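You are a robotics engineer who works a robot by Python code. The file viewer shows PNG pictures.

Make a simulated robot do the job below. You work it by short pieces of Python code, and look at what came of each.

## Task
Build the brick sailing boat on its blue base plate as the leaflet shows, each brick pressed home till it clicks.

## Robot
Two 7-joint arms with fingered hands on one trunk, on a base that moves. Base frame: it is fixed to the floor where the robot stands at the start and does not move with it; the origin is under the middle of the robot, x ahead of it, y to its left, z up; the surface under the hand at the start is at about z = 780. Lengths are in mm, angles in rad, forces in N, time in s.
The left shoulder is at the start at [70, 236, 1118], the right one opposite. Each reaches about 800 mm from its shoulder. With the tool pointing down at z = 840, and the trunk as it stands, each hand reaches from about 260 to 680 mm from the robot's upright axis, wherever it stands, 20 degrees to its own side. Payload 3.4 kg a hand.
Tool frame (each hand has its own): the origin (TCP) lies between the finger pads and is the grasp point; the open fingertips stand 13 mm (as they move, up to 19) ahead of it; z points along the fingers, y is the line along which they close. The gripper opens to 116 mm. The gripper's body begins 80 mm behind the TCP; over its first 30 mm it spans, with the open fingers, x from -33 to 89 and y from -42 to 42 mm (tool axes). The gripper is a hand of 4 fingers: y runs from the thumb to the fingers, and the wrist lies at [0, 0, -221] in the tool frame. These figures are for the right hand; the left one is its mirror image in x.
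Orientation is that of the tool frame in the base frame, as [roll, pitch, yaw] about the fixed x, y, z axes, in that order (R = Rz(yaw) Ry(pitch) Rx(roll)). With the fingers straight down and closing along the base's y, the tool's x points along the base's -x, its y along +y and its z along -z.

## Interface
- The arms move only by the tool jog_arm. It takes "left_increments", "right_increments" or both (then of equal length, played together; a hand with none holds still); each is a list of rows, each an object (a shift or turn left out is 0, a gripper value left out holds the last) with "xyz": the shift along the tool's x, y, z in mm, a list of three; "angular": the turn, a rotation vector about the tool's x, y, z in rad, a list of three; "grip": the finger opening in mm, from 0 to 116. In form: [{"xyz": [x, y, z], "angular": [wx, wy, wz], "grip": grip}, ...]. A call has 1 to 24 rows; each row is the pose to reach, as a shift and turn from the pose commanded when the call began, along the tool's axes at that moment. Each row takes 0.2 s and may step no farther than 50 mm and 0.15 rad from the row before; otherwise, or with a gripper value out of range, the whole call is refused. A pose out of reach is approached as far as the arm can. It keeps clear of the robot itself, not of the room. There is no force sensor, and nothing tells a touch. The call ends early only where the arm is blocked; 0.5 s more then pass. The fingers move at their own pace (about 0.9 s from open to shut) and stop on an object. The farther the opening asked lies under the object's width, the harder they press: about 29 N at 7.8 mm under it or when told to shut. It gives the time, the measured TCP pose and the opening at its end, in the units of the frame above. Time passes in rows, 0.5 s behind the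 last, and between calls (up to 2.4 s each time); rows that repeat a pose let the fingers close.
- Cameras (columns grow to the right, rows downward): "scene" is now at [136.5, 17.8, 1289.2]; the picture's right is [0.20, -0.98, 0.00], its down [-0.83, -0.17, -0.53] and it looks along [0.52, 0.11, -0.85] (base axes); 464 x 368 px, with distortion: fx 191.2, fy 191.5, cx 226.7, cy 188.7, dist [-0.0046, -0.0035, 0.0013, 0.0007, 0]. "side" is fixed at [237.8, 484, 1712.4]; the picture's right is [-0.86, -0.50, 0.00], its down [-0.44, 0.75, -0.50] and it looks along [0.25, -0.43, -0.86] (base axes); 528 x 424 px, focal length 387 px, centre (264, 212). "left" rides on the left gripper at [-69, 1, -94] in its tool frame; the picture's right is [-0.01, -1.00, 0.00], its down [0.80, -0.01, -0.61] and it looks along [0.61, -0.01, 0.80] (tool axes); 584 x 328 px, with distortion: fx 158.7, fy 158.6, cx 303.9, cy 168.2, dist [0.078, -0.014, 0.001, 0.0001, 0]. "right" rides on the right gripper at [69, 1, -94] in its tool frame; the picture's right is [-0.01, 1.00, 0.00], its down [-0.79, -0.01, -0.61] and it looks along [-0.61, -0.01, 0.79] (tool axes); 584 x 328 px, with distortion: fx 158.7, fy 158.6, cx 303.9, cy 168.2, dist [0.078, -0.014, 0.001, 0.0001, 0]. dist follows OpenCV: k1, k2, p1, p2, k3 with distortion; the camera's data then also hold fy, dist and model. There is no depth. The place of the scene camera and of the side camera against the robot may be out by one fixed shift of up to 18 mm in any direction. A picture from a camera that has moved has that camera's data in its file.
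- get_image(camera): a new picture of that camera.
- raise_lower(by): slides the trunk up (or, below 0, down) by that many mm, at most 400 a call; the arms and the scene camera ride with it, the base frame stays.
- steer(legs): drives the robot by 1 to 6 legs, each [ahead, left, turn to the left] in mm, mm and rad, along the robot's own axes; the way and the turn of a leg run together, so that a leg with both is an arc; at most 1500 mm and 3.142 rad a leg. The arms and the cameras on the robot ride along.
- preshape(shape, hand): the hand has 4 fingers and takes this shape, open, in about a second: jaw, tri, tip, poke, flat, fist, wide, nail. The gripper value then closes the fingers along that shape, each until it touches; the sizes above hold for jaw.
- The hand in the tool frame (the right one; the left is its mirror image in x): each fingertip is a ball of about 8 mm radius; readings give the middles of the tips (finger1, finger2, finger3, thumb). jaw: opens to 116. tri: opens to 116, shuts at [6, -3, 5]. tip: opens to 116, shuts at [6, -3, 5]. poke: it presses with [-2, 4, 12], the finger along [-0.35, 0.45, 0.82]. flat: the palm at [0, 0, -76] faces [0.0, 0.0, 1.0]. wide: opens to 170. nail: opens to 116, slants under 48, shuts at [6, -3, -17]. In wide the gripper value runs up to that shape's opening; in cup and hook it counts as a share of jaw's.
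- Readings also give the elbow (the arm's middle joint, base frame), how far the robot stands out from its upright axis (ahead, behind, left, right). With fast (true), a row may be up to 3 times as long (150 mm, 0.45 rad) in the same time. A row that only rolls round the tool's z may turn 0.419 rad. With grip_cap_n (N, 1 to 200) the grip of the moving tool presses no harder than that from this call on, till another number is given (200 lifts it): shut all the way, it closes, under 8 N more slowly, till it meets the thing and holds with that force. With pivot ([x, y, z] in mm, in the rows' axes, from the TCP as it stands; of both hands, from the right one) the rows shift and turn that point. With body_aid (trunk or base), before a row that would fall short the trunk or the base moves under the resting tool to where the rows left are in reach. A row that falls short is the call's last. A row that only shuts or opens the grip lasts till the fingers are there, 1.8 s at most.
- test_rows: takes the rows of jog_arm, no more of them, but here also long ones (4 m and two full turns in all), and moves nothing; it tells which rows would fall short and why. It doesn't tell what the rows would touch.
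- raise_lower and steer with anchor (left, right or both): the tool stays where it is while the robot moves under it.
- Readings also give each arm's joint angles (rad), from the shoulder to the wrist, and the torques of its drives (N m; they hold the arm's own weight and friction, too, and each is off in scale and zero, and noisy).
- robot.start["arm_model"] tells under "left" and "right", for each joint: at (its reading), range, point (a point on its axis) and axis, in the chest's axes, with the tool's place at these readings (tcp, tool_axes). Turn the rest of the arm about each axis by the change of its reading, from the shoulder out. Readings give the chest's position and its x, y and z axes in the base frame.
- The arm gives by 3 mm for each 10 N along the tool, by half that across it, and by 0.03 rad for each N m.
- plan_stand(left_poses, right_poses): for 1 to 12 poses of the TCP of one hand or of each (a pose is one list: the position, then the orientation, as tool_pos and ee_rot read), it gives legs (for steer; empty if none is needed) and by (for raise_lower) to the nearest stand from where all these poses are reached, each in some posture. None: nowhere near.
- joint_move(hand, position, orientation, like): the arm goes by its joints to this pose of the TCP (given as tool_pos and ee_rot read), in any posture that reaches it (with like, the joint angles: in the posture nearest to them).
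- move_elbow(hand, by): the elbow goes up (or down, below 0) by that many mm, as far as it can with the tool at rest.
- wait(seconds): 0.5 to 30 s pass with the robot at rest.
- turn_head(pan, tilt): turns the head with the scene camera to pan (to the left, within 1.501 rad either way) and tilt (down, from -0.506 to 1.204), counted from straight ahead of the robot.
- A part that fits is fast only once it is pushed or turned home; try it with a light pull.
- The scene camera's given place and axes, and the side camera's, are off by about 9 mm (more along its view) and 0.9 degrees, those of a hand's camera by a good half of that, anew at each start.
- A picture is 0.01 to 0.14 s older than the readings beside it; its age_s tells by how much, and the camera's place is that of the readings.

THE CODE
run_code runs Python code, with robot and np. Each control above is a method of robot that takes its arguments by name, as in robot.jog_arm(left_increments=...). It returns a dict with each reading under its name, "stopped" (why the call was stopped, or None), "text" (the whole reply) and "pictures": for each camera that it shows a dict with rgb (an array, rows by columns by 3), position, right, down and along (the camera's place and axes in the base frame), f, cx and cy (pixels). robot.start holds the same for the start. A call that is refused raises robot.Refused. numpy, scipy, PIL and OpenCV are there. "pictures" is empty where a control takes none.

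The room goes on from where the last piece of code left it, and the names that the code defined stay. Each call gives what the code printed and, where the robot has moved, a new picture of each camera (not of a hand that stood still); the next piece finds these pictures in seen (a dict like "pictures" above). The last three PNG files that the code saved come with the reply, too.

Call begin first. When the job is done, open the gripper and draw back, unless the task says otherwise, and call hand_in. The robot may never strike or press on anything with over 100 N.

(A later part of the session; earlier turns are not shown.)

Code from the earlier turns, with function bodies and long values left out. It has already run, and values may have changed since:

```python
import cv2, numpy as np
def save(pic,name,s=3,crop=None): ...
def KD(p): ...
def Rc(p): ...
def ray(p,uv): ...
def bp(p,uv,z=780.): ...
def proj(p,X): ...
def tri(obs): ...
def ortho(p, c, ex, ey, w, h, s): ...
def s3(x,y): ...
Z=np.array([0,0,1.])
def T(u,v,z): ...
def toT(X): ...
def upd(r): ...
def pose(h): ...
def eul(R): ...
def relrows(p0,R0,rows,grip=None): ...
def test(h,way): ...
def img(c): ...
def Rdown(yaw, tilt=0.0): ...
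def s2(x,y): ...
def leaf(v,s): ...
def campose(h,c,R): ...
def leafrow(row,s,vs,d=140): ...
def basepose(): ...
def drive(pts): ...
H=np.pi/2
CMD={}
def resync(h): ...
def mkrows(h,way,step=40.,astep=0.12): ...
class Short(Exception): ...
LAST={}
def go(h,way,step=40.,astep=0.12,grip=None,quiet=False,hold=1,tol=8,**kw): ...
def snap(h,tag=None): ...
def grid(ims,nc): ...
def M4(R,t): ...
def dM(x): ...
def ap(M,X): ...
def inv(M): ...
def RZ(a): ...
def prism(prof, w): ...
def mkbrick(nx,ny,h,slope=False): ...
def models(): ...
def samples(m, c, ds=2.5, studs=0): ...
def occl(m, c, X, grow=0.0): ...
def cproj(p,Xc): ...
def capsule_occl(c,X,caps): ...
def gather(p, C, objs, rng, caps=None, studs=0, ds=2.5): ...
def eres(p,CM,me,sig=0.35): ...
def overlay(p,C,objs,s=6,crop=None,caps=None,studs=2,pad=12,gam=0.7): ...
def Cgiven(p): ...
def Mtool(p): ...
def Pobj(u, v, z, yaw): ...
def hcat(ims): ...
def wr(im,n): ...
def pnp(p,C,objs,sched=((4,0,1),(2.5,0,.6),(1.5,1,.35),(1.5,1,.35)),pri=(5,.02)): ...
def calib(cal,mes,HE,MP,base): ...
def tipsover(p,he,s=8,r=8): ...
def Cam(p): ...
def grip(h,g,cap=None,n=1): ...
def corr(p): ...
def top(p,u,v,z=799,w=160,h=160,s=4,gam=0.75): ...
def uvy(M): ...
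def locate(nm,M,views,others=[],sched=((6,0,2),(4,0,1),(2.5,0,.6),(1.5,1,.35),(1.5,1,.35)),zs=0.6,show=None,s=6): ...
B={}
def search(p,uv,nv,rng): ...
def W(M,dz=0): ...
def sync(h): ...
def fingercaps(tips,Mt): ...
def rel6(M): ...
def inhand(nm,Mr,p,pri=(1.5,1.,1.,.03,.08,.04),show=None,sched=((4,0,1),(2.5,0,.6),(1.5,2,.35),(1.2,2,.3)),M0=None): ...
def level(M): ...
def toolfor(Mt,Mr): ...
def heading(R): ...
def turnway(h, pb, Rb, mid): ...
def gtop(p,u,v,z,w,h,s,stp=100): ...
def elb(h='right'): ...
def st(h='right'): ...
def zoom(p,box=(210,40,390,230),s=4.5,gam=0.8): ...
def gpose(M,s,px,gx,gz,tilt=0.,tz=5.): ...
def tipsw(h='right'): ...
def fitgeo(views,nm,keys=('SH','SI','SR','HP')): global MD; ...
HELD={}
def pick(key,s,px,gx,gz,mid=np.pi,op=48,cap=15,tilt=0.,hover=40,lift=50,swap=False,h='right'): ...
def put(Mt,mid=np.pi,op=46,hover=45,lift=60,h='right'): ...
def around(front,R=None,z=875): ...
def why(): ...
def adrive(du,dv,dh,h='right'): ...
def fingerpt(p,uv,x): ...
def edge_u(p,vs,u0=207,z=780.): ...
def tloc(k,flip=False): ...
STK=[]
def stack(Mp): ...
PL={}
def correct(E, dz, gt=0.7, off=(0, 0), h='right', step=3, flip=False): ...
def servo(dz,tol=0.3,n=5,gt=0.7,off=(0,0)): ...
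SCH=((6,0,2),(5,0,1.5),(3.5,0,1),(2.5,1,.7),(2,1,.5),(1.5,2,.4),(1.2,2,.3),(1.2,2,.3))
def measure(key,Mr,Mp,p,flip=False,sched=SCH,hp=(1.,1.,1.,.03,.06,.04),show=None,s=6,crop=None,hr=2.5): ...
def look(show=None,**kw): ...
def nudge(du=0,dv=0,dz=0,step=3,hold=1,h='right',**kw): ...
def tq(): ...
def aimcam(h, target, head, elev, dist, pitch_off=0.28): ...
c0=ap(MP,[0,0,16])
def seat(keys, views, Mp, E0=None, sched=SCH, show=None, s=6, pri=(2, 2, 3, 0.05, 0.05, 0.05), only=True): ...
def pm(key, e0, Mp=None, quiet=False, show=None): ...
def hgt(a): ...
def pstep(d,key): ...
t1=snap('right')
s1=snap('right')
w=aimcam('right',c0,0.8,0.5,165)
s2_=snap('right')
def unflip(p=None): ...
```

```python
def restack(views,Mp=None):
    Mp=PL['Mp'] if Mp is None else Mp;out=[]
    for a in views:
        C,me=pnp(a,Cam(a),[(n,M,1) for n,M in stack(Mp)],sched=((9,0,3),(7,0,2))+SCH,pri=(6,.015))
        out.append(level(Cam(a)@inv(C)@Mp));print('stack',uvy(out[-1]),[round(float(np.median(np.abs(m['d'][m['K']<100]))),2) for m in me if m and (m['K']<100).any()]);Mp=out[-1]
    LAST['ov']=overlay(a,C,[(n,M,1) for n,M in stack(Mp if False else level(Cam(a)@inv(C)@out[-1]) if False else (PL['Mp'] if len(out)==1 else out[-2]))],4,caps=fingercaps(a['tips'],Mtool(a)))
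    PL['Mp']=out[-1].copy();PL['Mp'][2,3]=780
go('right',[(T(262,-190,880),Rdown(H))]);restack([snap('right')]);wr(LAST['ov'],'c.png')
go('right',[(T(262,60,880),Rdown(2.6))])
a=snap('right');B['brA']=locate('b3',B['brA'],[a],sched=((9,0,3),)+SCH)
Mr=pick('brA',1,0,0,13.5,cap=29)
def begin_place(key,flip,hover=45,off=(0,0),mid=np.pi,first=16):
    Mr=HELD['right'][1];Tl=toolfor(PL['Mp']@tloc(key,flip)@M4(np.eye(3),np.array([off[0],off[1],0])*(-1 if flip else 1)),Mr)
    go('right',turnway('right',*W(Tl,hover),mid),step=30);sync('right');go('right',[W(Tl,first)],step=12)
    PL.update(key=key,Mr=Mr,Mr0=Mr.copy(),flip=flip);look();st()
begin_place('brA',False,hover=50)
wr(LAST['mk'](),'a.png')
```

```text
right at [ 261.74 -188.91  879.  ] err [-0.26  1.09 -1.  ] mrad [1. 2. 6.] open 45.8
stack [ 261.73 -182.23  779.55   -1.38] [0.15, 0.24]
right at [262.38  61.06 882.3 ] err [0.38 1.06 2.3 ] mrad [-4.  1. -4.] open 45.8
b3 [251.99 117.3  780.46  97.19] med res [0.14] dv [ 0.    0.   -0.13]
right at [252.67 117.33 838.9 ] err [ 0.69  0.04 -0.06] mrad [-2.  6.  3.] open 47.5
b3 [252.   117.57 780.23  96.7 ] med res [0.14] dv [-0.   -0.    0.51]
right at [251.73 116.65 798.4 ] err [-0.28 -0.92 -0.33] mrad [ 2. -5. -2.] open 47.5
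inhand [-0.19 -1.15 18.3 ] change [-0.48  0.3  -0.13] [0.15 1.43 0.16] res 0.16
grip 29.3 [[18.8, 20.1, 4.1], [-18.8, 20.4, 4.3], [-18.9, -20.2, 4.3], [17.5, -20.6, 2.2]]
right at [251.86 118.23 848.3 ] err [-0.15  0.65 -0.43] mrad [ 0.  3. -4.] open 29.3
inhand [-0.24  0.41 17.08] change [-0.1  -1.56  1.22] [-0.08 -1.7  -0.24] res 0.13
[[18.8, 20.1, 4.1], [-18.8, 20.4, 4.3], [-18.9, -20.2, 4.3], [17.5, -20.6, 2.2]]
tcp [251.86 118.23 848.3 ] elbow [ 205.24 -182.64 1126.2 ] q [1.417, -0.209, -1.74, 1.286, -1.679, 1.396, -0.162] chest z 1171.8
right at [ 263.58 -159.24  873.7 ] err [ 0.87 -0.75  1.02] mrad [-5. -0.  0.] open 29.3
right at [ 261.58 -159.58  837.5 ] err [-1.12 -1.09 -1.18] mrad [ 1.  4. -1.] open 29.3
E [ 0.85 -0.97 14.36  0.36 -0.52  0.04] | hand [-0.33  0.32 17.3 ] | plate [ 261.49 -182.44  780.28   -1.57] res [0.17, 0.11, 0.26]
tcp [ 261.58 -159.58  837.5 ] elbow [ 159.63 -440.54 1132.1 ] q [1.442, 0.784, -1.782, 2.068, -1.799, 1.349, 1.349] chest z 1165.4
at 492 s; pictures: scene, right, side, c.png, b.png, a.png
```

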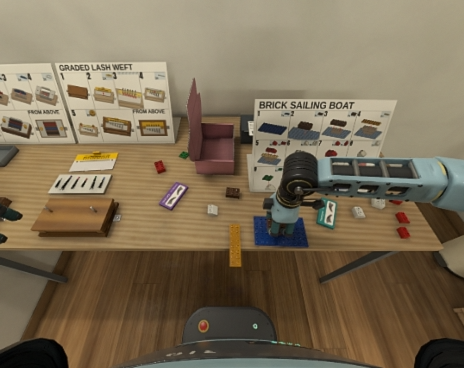

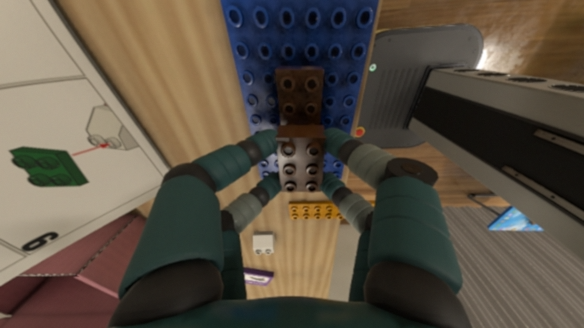

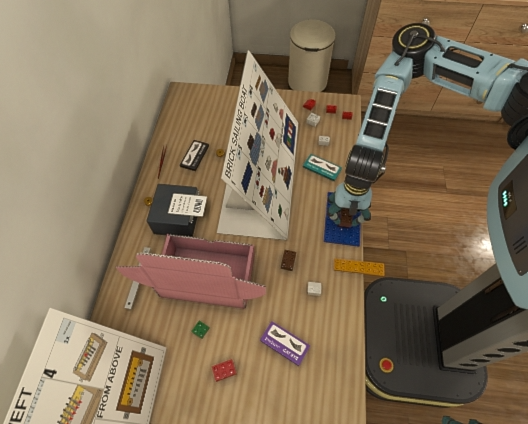

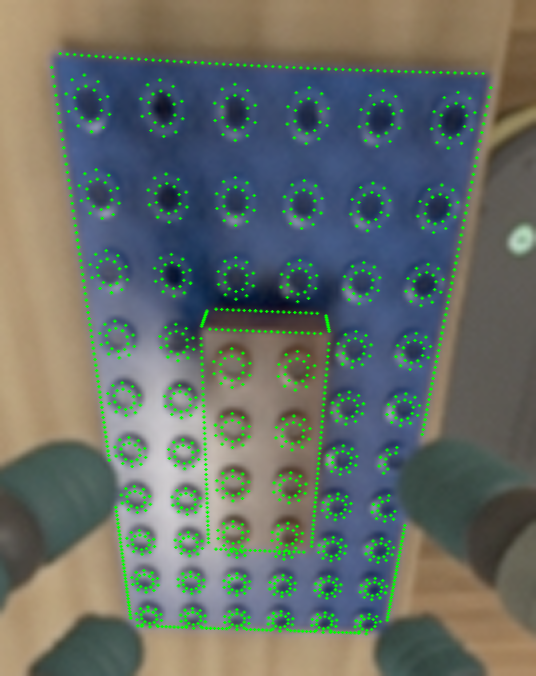

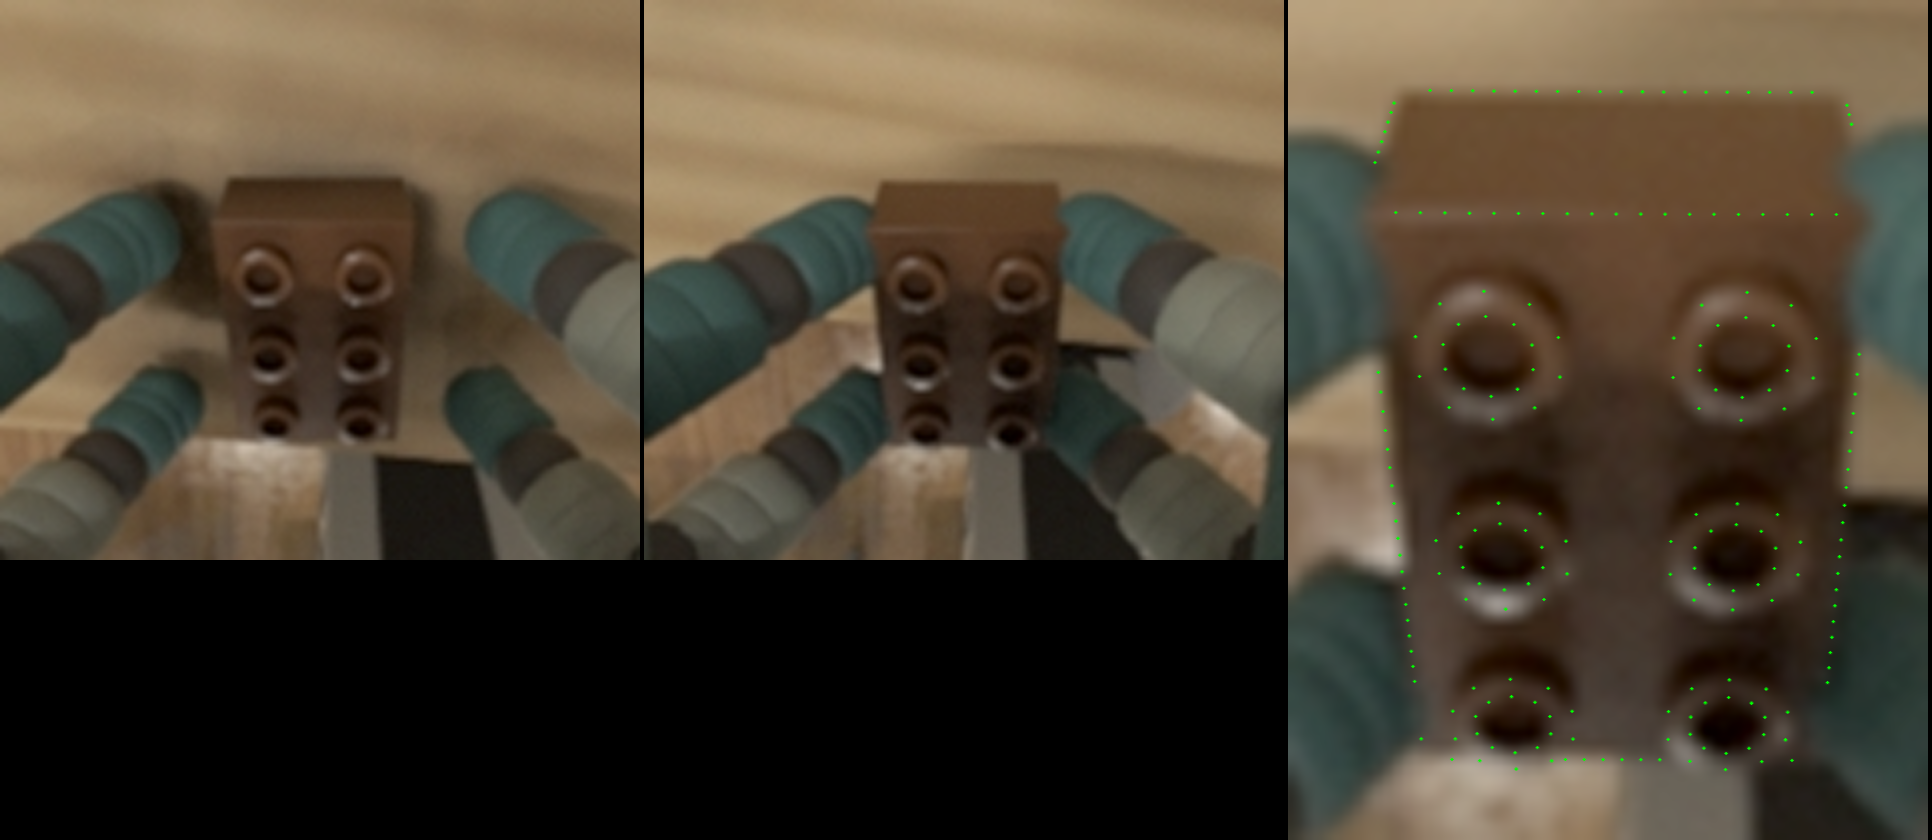

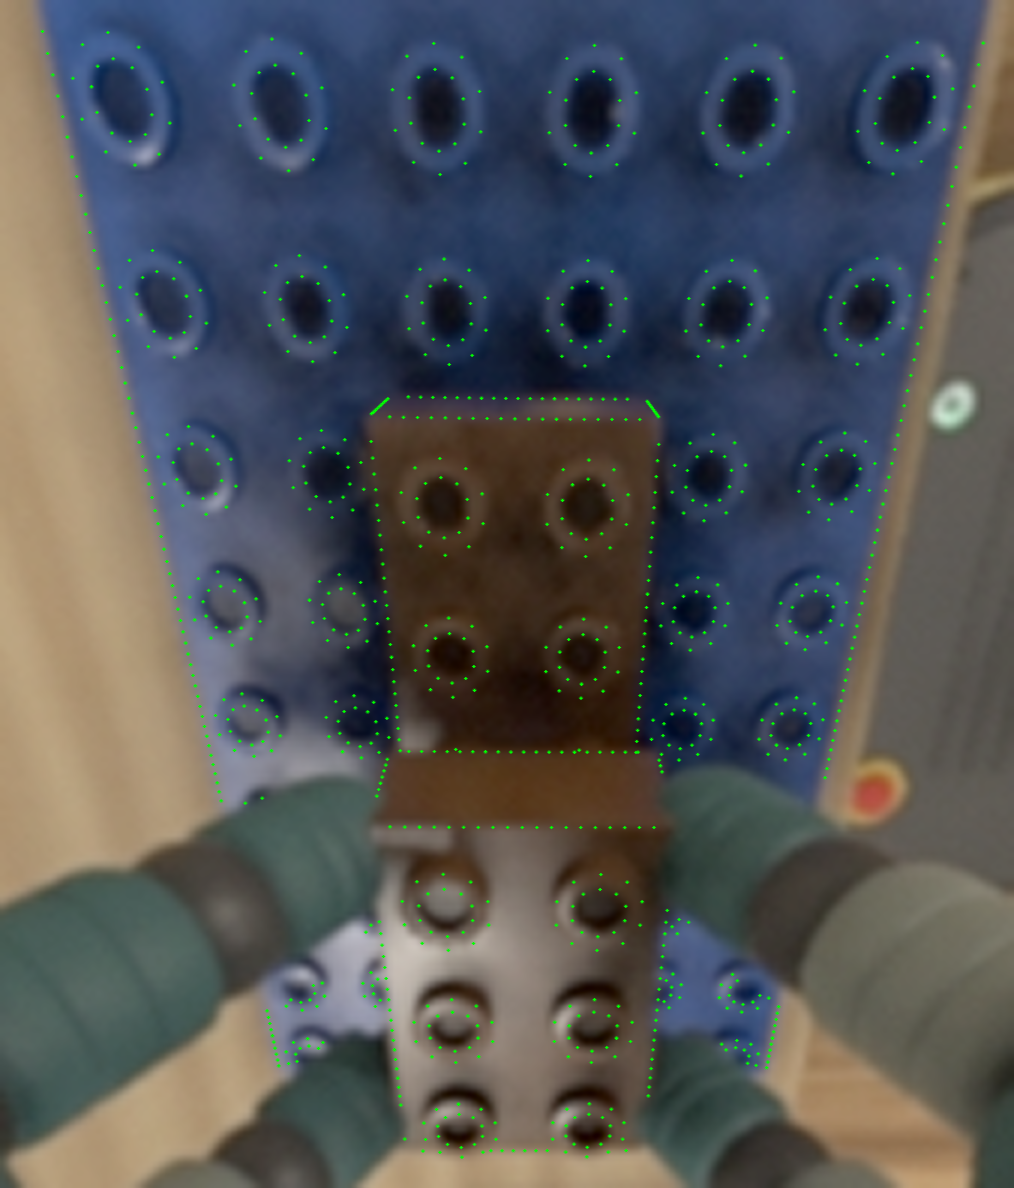

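```python
servo(8,tol=0.5,n=3,off=(-0.3,0));servo(5,tol=0.35,n=5,off=(-0.3,0))
def descend(steps,stop=0.7,maxover=10.5):
    e=rel6(PL['E']);zt=e[2]-(PL['Mr'][2,3]*-1);z0=CMD['right'][0][2];ez=e[2];hz=PL['Mr'][2,3]
    for d in steps:
        nudge(dz=d,step=2);e=rel6(look())
        over=(e[2]+PL['Mr'][2,3]-ez-hz)+(z0-CMD['right'][0][2])
        print('     over',round(over,1),'F',round(over/0.3),end='');tq()
        if e[2]<stop or over>maxover: break
    return e
e=descend([-2,-2,-2,-2,-2,-2])
wr(LAST['mk'](),'a.png')
```

```text
E [-1.48  0.61  8.32  0.11  0.22  0.18] | hand [-0.79  0.34 17.7 ] | plate [ 261.48 -182.3   780.15   -1.5 ] res [0.15, 0.11, 0.23]
E [-1.12 -0.86  8.24  0.1   0.29 -0.2 ] | hand [-0.62  0.35 17.51] | plate [ 261.23 -181.97  781.4    -1.61] res [0.13, 0.12, 0.18]
E [ 0.03 -0.07  7.63  0.22  0.02  0.11] | hand [-0.56  0.3  17.5 ] | plate [ 261.18 -183.06  779.47   -1.47] res [0.14, 0.12, 0.19]
E [-0.23 -0.03  5.07  0.3   0.02  0.25] | hand [-0.5   0.28 17.44] | plate [ 260.45 -182.15  780.21   -1.5 ] res [0.16, 0.12, 0.19]
  cmd [ 264.17 -159.06  827.13] read [ 261.82 -159.79  827.1 ] E [ 0.41 -0.01  3.53  0.11 -0.02  0.23] | hand [-0.54  0.31 17.46] | plate [ 260.8  -182.64  780.49   -1.51] res [0.13, 0.11, 0.3]
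     over 0.5 F 2     tq [13.13, -0.42, 3.24, 1.53] tips [4.1 3.5 4.3 2.2]
  cmd [ 264.17 -159.06  825.13] read [ 262.39 -158.73  825.1 ] E [-0.42 -0.12  2.44  0.12 -0.29  0.1 ] | hand [-0.38  0.12 17.28] | plate [ 261.33 -182.63  779.77   -1.89] res [0.14, 0.1, 0.24]
     over 1.2 F 4     tq [10.59, -0.52, 2.01, 1.3] tips [4.1 3.5 4.3 3.4]
  cmd [ 264.17 -159.06  823.13] read [ 262.39 -158.73  824.9 ] E [-0.42 -0.04  2.33  0.16 -0.3   0.07] | hand [-0.36  0.05 17.21] | plate [ 261.35 -182.63  779.74   -1.9 ] res [0.17, 0.1, 0.19]
     over 3.0 F 10     tq [9.5, -0.6, 1.68, 0.87] tips [4.1 3.5 4.3 3.4]
  cmd [ 264.17 -159.06  821.13] read [ 263.09 -159.36  823.  ] E [-0.61 -0.15  0.05 -0.36 -0.35 -0.03] | hand [-0.49  0.16 17.29] | plate [ 262.16 -183.38  780.02   -1.84] res [0.18, 0.1, 0.26]
     over 2.8 F 9     tq [10.48, -0.09, 1.47, 1.61] tips [4.1 3.5 4.3 3.4]
at 498 s; pictures: scene, right, side, a.png
```

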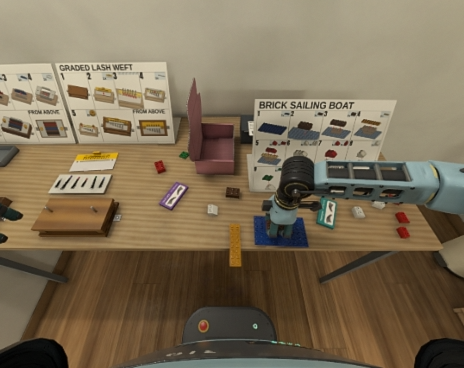

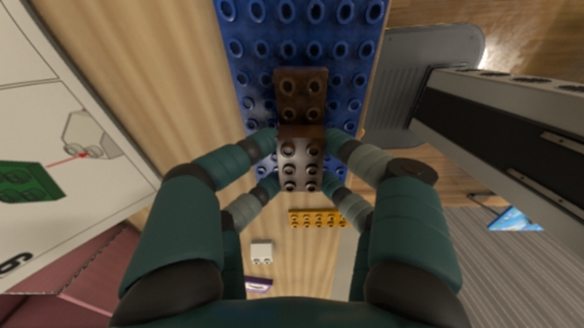

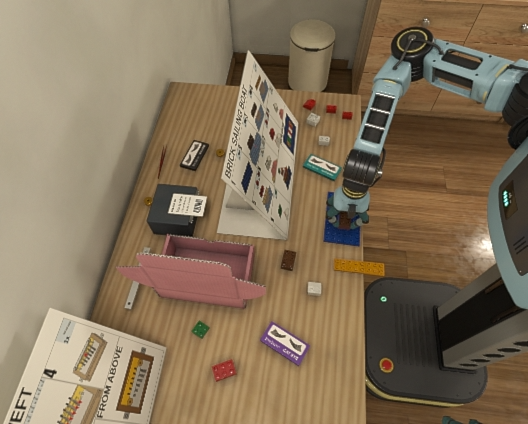

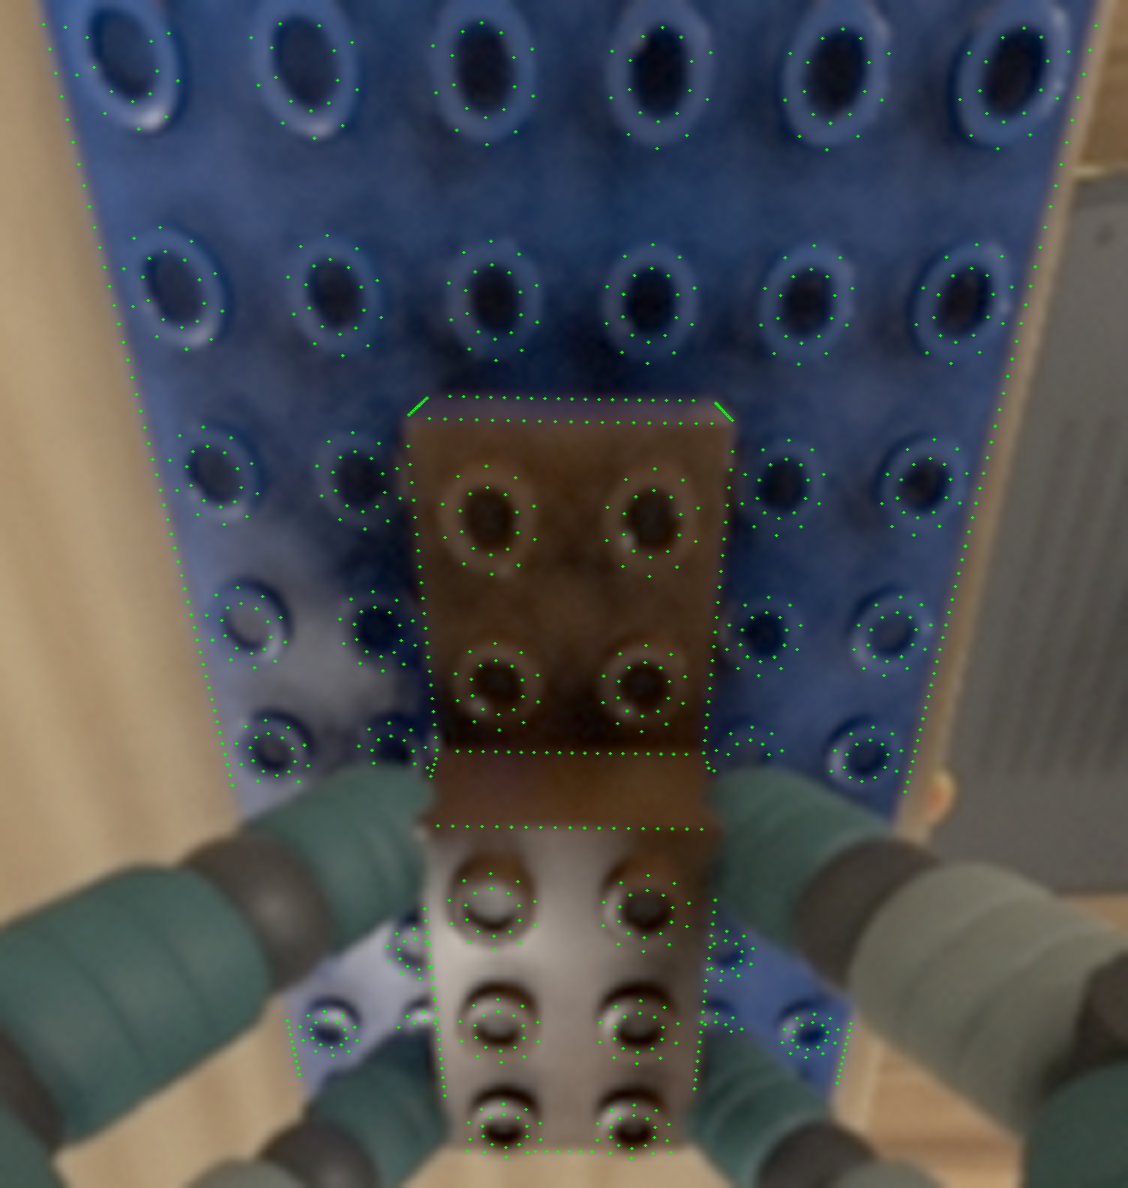

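```python
nudge(dz=-3,step=2);look();tq()
def release(up=5,op=46,lift=50):
    nudge(dz=up,step=3);print();grip('right',op);a=snap('right');nudge(dz=14,step=5);print();nudge(dz=lift-14,step=15);print();b=snap('right')
    key=PL['key'];HELD.pop('right',None);return a,b
a,b=release(up=5.5)
seat(['brA'],[a,b],PL['Mp'],show='a.png',pri=(.5,1,3,.03,.03,.03));STK.append('brA')
sc1=img('scene');sd4=img('side');save(sc1,'b.png',6,(130,60,290,220));save(sd4,'c.png',6,(110,220,290,390))
```

```text
cmd [ 264.17 -159.06  818.13] read [ 262.33 -158.59  822.2 ] E [-0.68 -0.21 -0.9  -0.24 -0.25  0.13] | hand [-0.62  0.17 17.36] | plate [ 261.41 -182.56  780.12   -1.87] res [0.11, 0.11, 0.21]
     tq [8.69, -0.5, 0.94, 0.7] tips [4.1 3.5 4.3 3.4]
  cmd [ 264.17 -159.06  823.63] read [ 262.29 -158.69  822.5 ] 
grip 46.9 [[18.9, 31.0, 3.8], [-18.8, 31.2, 4.6], [-18.4, -31.1, 3.5], [19.0, -30.8, 4.1]]
  cmd [ 264.17 -159.06  837.63] read [ 263.11 -158.82  837.2 ] 
  cmd [ 264.17 -159.06  873.63] read [ 262.12 -159.59  871.7 ] 
seat brA [-0.39  0.04 -0.56  0.09 -0.39 -0.05]
  res [[0.17, 0.14, 0.24], [0.15, 0.12, 0.19]]
  plate [ 260.23 -183.22  778.92   -1.93]
at 503 s; pictures: scene, right, side, a.png, b.png, c.png
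```

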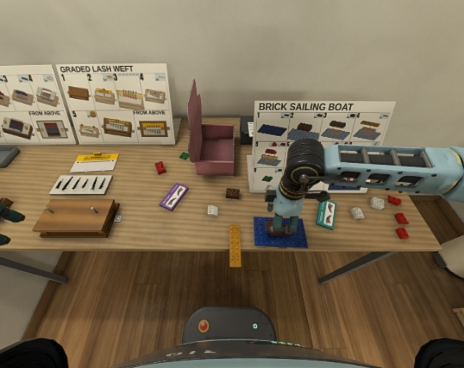

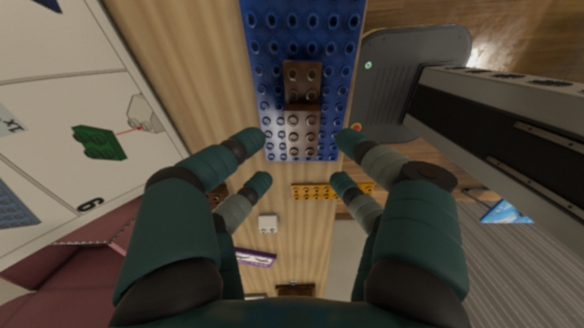

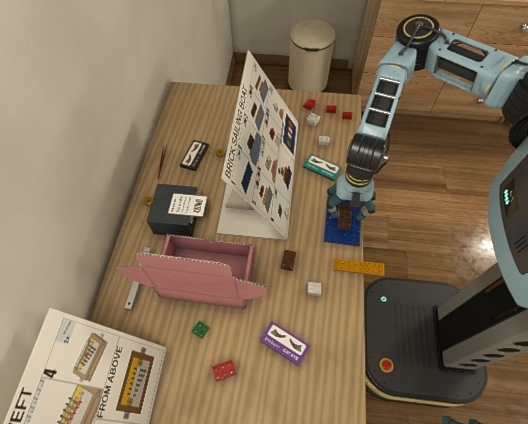

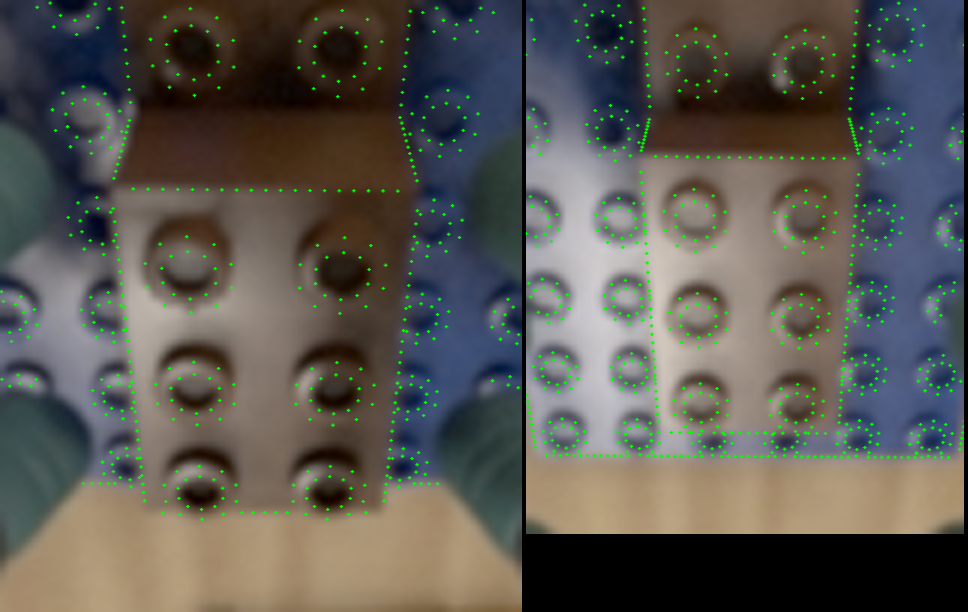

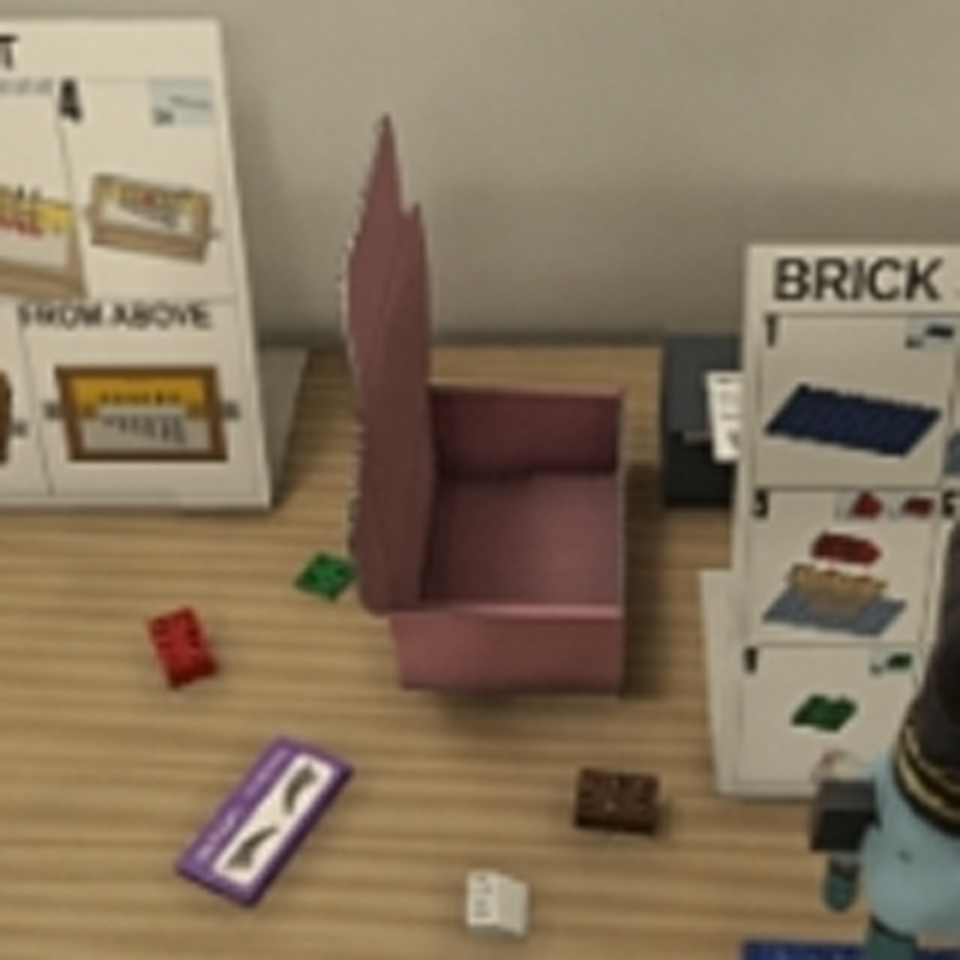

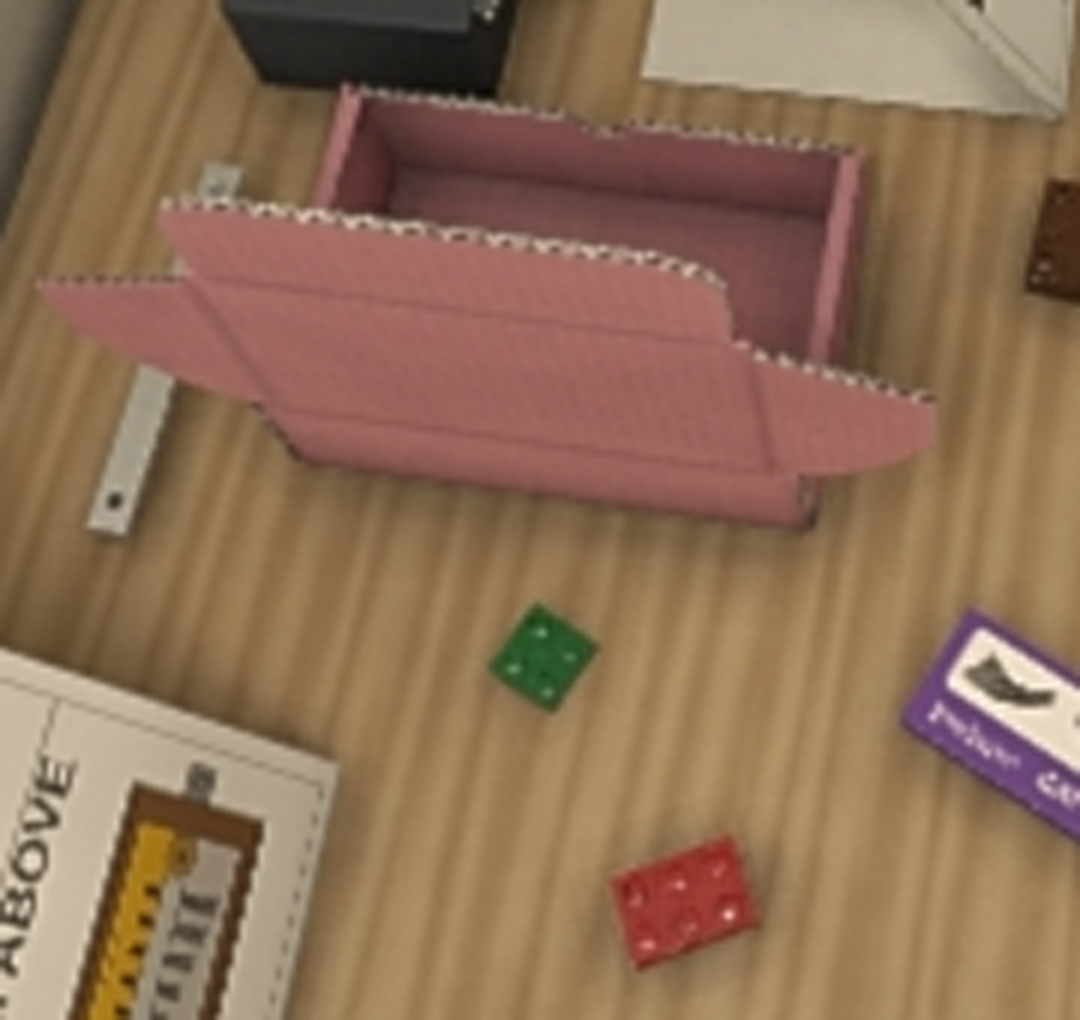

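```python
f6=lambda x,y,o:((x+.5)/6-.5+o[0],(y+.5)/6-.5+o[1])
for n,a_,b_ in [('near flap',(350,555),(935,400)),('far flap',(386,116),(40,285)),('top near',(350,270),(715,272)),('box NR top',(620,610),(865,155)),('box NL foot',(403,688),(812,528)),('leaf2 corner',(272,505),(338,765))]:
    X,e=tri([(sc1,f6(*a_,(130,60))),(sd4,f6(*b_,(110,220)))]);print(n,toT(X),np.round(e,1))
print('leaf2 top',toT(bp(sc1,f6(218,20,(130,60)),1038)))
print('purple',toT(bp(sc1,[f6(x,y,(130,60)) for x,y in [(282,737),(352,770),(248,905),(178,868)]],790)))
```

```text
near flap [439.13  85.83 947.91] [0.1 0.1]
far flap [ 731.15   97.05 1016.37] [2.8 5. ]
top near [ 509.82   83.15 1052.07] [2.5 3.7]
box NR top [484.94 -48.02 858.36] [1.  1.4]
box NL foot [489.5   86.67 783.35] [0.4 0.7]
leaf2 corner [657.87 198.96 784.96] [0.9 1.6]
leaf2 top [ 823.79  201.89 1038.  ]
purple [[446.17 154.37 790.  ]
 [421.52 108.57 790.  ]
 [329.75 154.97 790.  ]
 [353.27 198.61 790.  ]]
at 503 s; pictures: none, as the robot has not moved
```

```python
go('right',[(T(290,-110,885),Rdown(2.4)),(T(300,-70,885),Rdown(3.8)),(T(370,-40,870),Rdown(4.6))])
a=snap('right');B['brB']=locate('b3',B['brB'],[a],sched=((9,0,3),)+SCH)
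Mr=pick('brB',-1,0,1.5,13.5,cap=29,op=44)
go('right',[(T(340,-80,890),None)])
begin_place('brB',False,hover=55,off=(1.5,0),first=30)
wr(LAST['mk'](),'a.png')
```

```text
right at [368.28 -40.38 870.8 ] err [-1.72 -0.38  0.8 ] mrad [ 4.  0. -0.] open 45.9
b3 [400.14 -36.58 780.04  -5.78] med res [0.21] dv [ 0.    0.   -0.28]
right at [399.04 -38.44 838.3 ] err [-0.96 -0.36 -0.24] mrad [ 2.  1. -4.] open 44.1
b3 [401.32 -36.63 779.91  -6.66] med res [0.13] dv [0.  0.  0.3]
right at [402.8  -37.77 799.6 ] err [1.66 0.35 1.19] mrad [3. 2. 2.] open 44.1
inhand [ 0.33 -1.77 19.27] change [ 0.57 -0.21  0.43] [0.39 0.44 0.1 ] res 0.18
grip 27.6 [[18.7, 21.7, 4.4], [-18.5, 21.2, 4.0], [-19.4, -20.1, 3.9], [19.3, -19.1, 2.5]]
right at [400.72 -36.55 850.  ] err [-0.43  1.58  1.59] mrad [3. 0. 2.] open 27.6
inhand [ 0.45  0.4  17.67] change [-0.13  2.18  1.58] [-1.61  1.04 -0.67] res 0.15
[[18.7, 21.7, 4.4], [-19.3, 20.4, 3.6], [-19.4, -20.1, 3.9], [19.3, -19.1, 2.5]]
tcp [400.72 -36.55 850.  ] elbow [ 223.64 -280.07 1132.  ] q [1.45, 0.15, -1.719, 1.162, -1.616, 1.368, -1.998] chest z 1170.0
right at [340.04 -78.1  890.4 ] err [0.04 1.9  0.4 ] mrad [3. 0. 2.] open 27.6
right at [ 261.07 -207.99  878.6 ] err [0.9  0.5  0.28] mrad [0. 2. 1.] open 27.9
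right at [ 260.12 -208.67  853.4 ] err [-0.04 -0.18  0.08] mrad [ 1. -6. -1.] open 27.9
E [ 2.36 -0.28 29.38 -1.09  1.01 -0.05] | hand [ 0.05  0.16 17.83] | plate [ 261.83 -182.26  780.6    -2.05] res [0.17, 0.12, 0.23, 0.19]
tcp [ 260.12 -208.67  853.4 ] elbow [ 128.5  -474.84 1151.3 ] q [1.494, 0.962, -1.82, 2.143, -1.787, 1.332, -1.902] chest z 1171.6
at 520 s; pictures: scene, right, side, b.png, a.png
```

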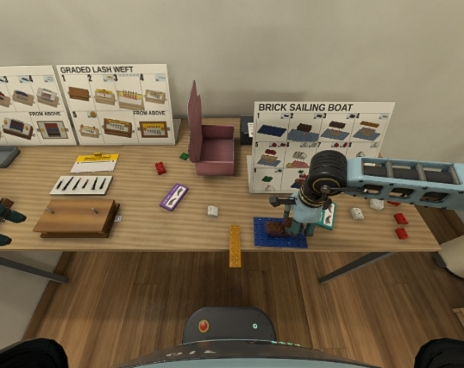

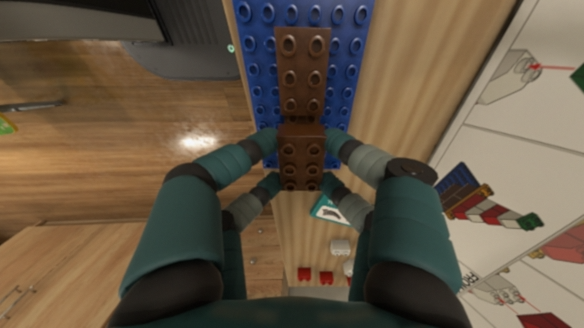

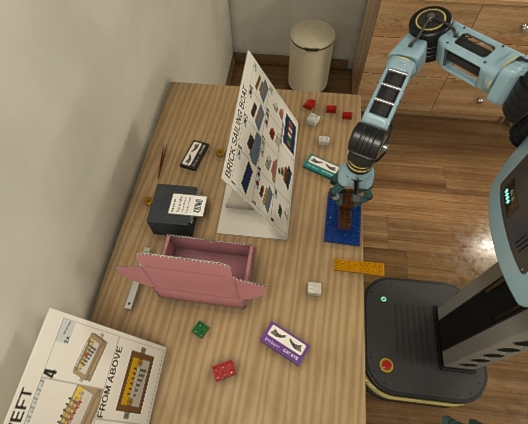

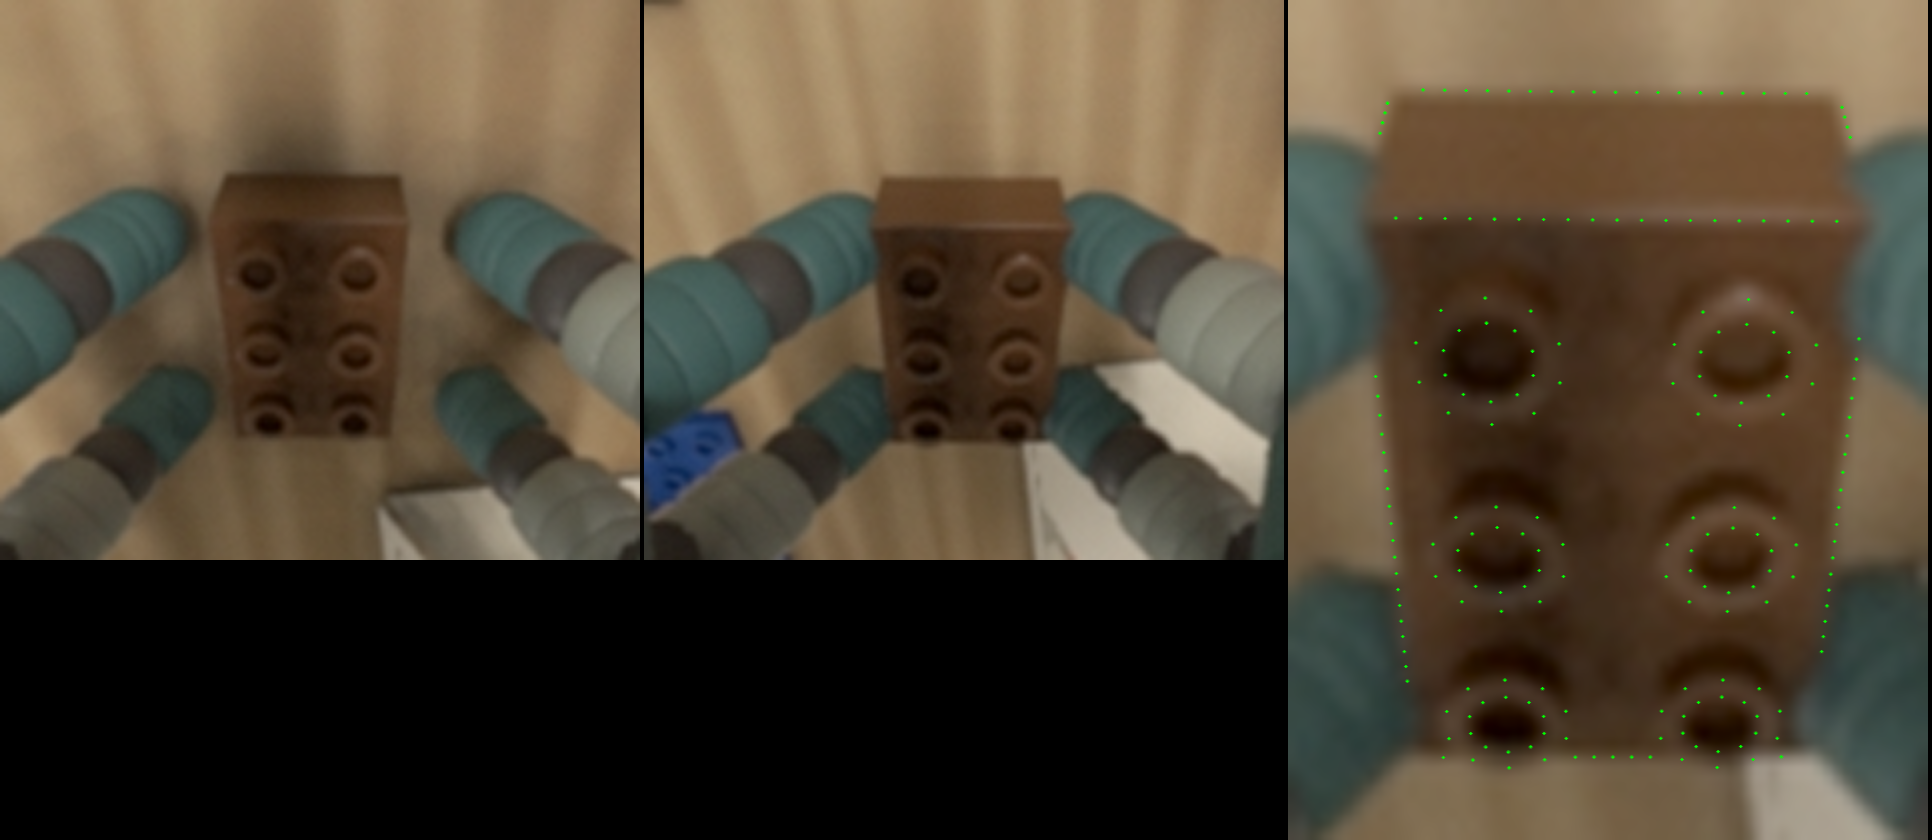

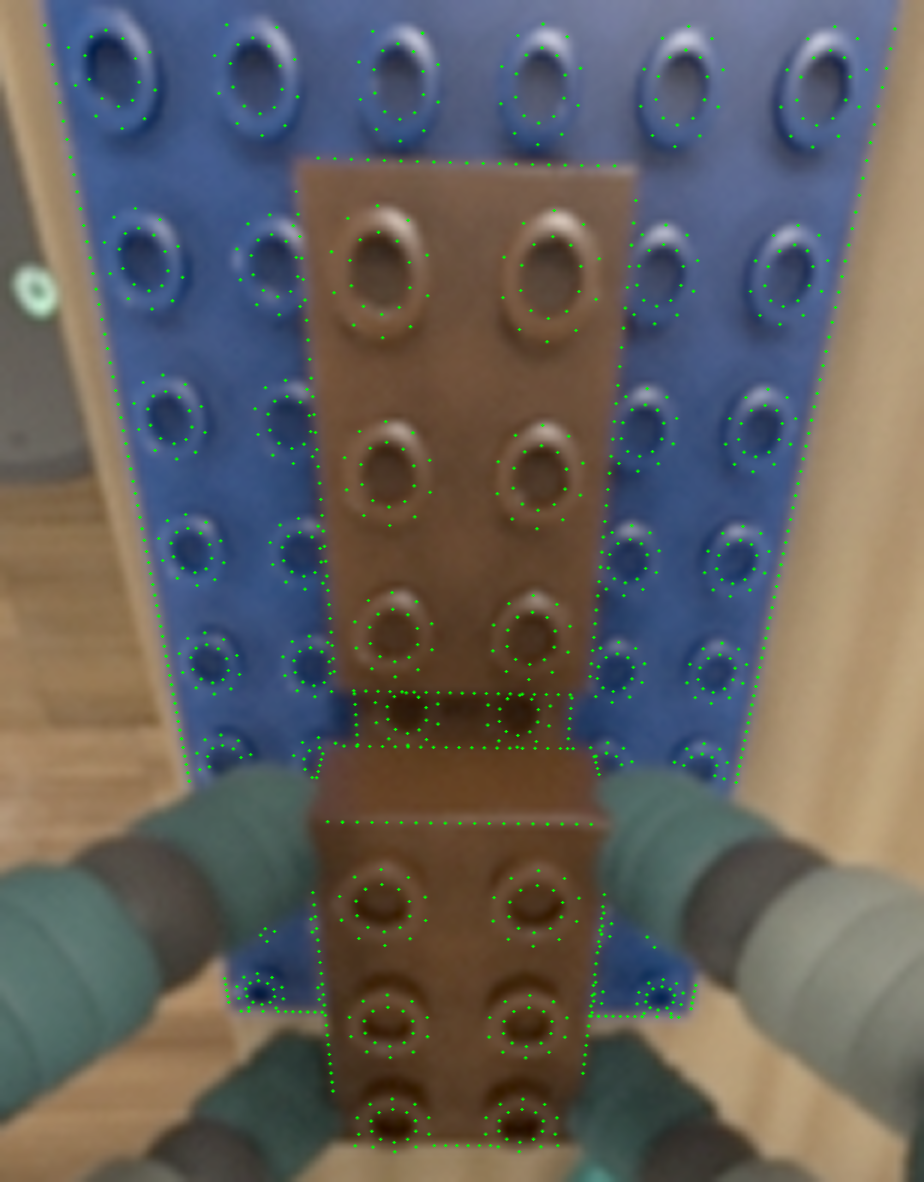

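```python
servo(22,tol=0.7,n=2,off=(1.8,0));servo(10,tol=0.6,n=2,off=(1.5,0));servo(5,tol=0.4,n=4,off=(0.7,0))
e=descend([-2,-2,-2,-2,-2,-2])
wr(LAST['mk'](),'a.png')
```

```text
E [ 1.22 -0.29 22.49 -0.04  0.8  -0.22] | hand [ 0.44  0.23 17.42] | plate [ 261.65 -183.19  779.19   -1.86] res [0.2, 0.11, 0.34, 0.18]
E [ 1.84 -0.6  10.45  0.36 -1.16  0.44] | hand [ 0.54 -0.13 17.35] | plate [ 260.74 -183.03  779.3    -1.97] res [0.11, 0.1, 0.19]
E [ 1.39  0.49  9.83 -0.25 -0.58  0.53] | hand [ 0.7  -0.18 17.19] | plate [ 261.52 -182.09  780.21   -2.04] res [0.15, 0.11, 0.16]
E [-0.01 -0.09  4.87 -0.02 -0.13 -0.05] | hand [ 0.64 -0.28 17.24] | plate [ 261.06 -182.74  780.18   -1.94] res [0.13, 0.09, 0.2]
E [ 0.5  -0.23  4.39 -0.02 -0.1  -0.05] | hand [ 0.63 -0.29 17.25] | plate [ 261.03 -182.63  780.23   -1.9 ] res [0.1, 0.1, 0.17]
  cmd [ 260.73 -207.93  826.29] read [ 259.77 -207.22  825.1 ] E [-0.11 -0.26  3.62  0.23 -0.07  0.18] | hand [ 0.73 -0.2  17.13] | plate [ 261.12 -182.68  778.75   -1.97] res [0.12, 0.09, 0.16]
     over 1.1 F 4     tq [11.43, -0.64, 2.9, 1.17] tips [4.4 4.1 3.5 4.4]
  cmd [ 260.73 -207.93  824.29] read [ 259.73 -207.31  824.6 ] E [-0.08 -0.19  3.29  0.5   0.09  0.04] | hand [ 0.78 -0.11 17.03] | plate [ 261.09 -182.7   778.66   -1.9 ] res [0.13, 0.1, 0.15]
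     over 2.7 F 9     tq [9.93, 0.06, 2.14, 0.81] tips [4.4 4.1 3.5 4.4]
  cmd [ 260.73 -207.93  822.29] read [ 259.45 -206.43  826.1 ] E [ 0.12 -0.12  2.86  0.8   0.73 -0.01] | hand [ 0.64 -0.08 17.06] | plate [ 260.79 -181.68  780.6    -1.97] res [0.12, 0.1, 0.19]
     over 4.3 F 14     tq [8.64, 0.01, 1.32, 0.58] tips [4.9 4.1 3.5 4.4]
  cmd [ 260.73 -207.93  820.29] read [ 260.08 -207.24  824.4 ] E [ 0.04 -0.15  0.91  0.41  0.93  0.18] | hand [ 0.68 -0.27 16.98] | plate [ 261.25 -182.53  780.93   -2.  ] res [0.13, 0.1, 0.17]
     over 4.2 F 14     tq [9.66, -0.05, 1.49, -0.28] tips [4.9 4.1 4.1 4.4]
  cmd [ 260.73 -207.93  818.29] read [ 260.07 -207.02  822.8 ] E [ 0.06 -0.06  0.14  0.56  0.88  0.43] | hand [ 0.61 -0.19 16.95] | plate [ 261.27 -182.38  780.09   -2.05] res [0.12, 0.1, 0.22]
     over 5.5 F 18     tq [7.48, 0.01, 0.57, 0.65] tips [4.9 4.1 3.8 4.4]
at 527 s; pictures: scene, right, side, a.png
```

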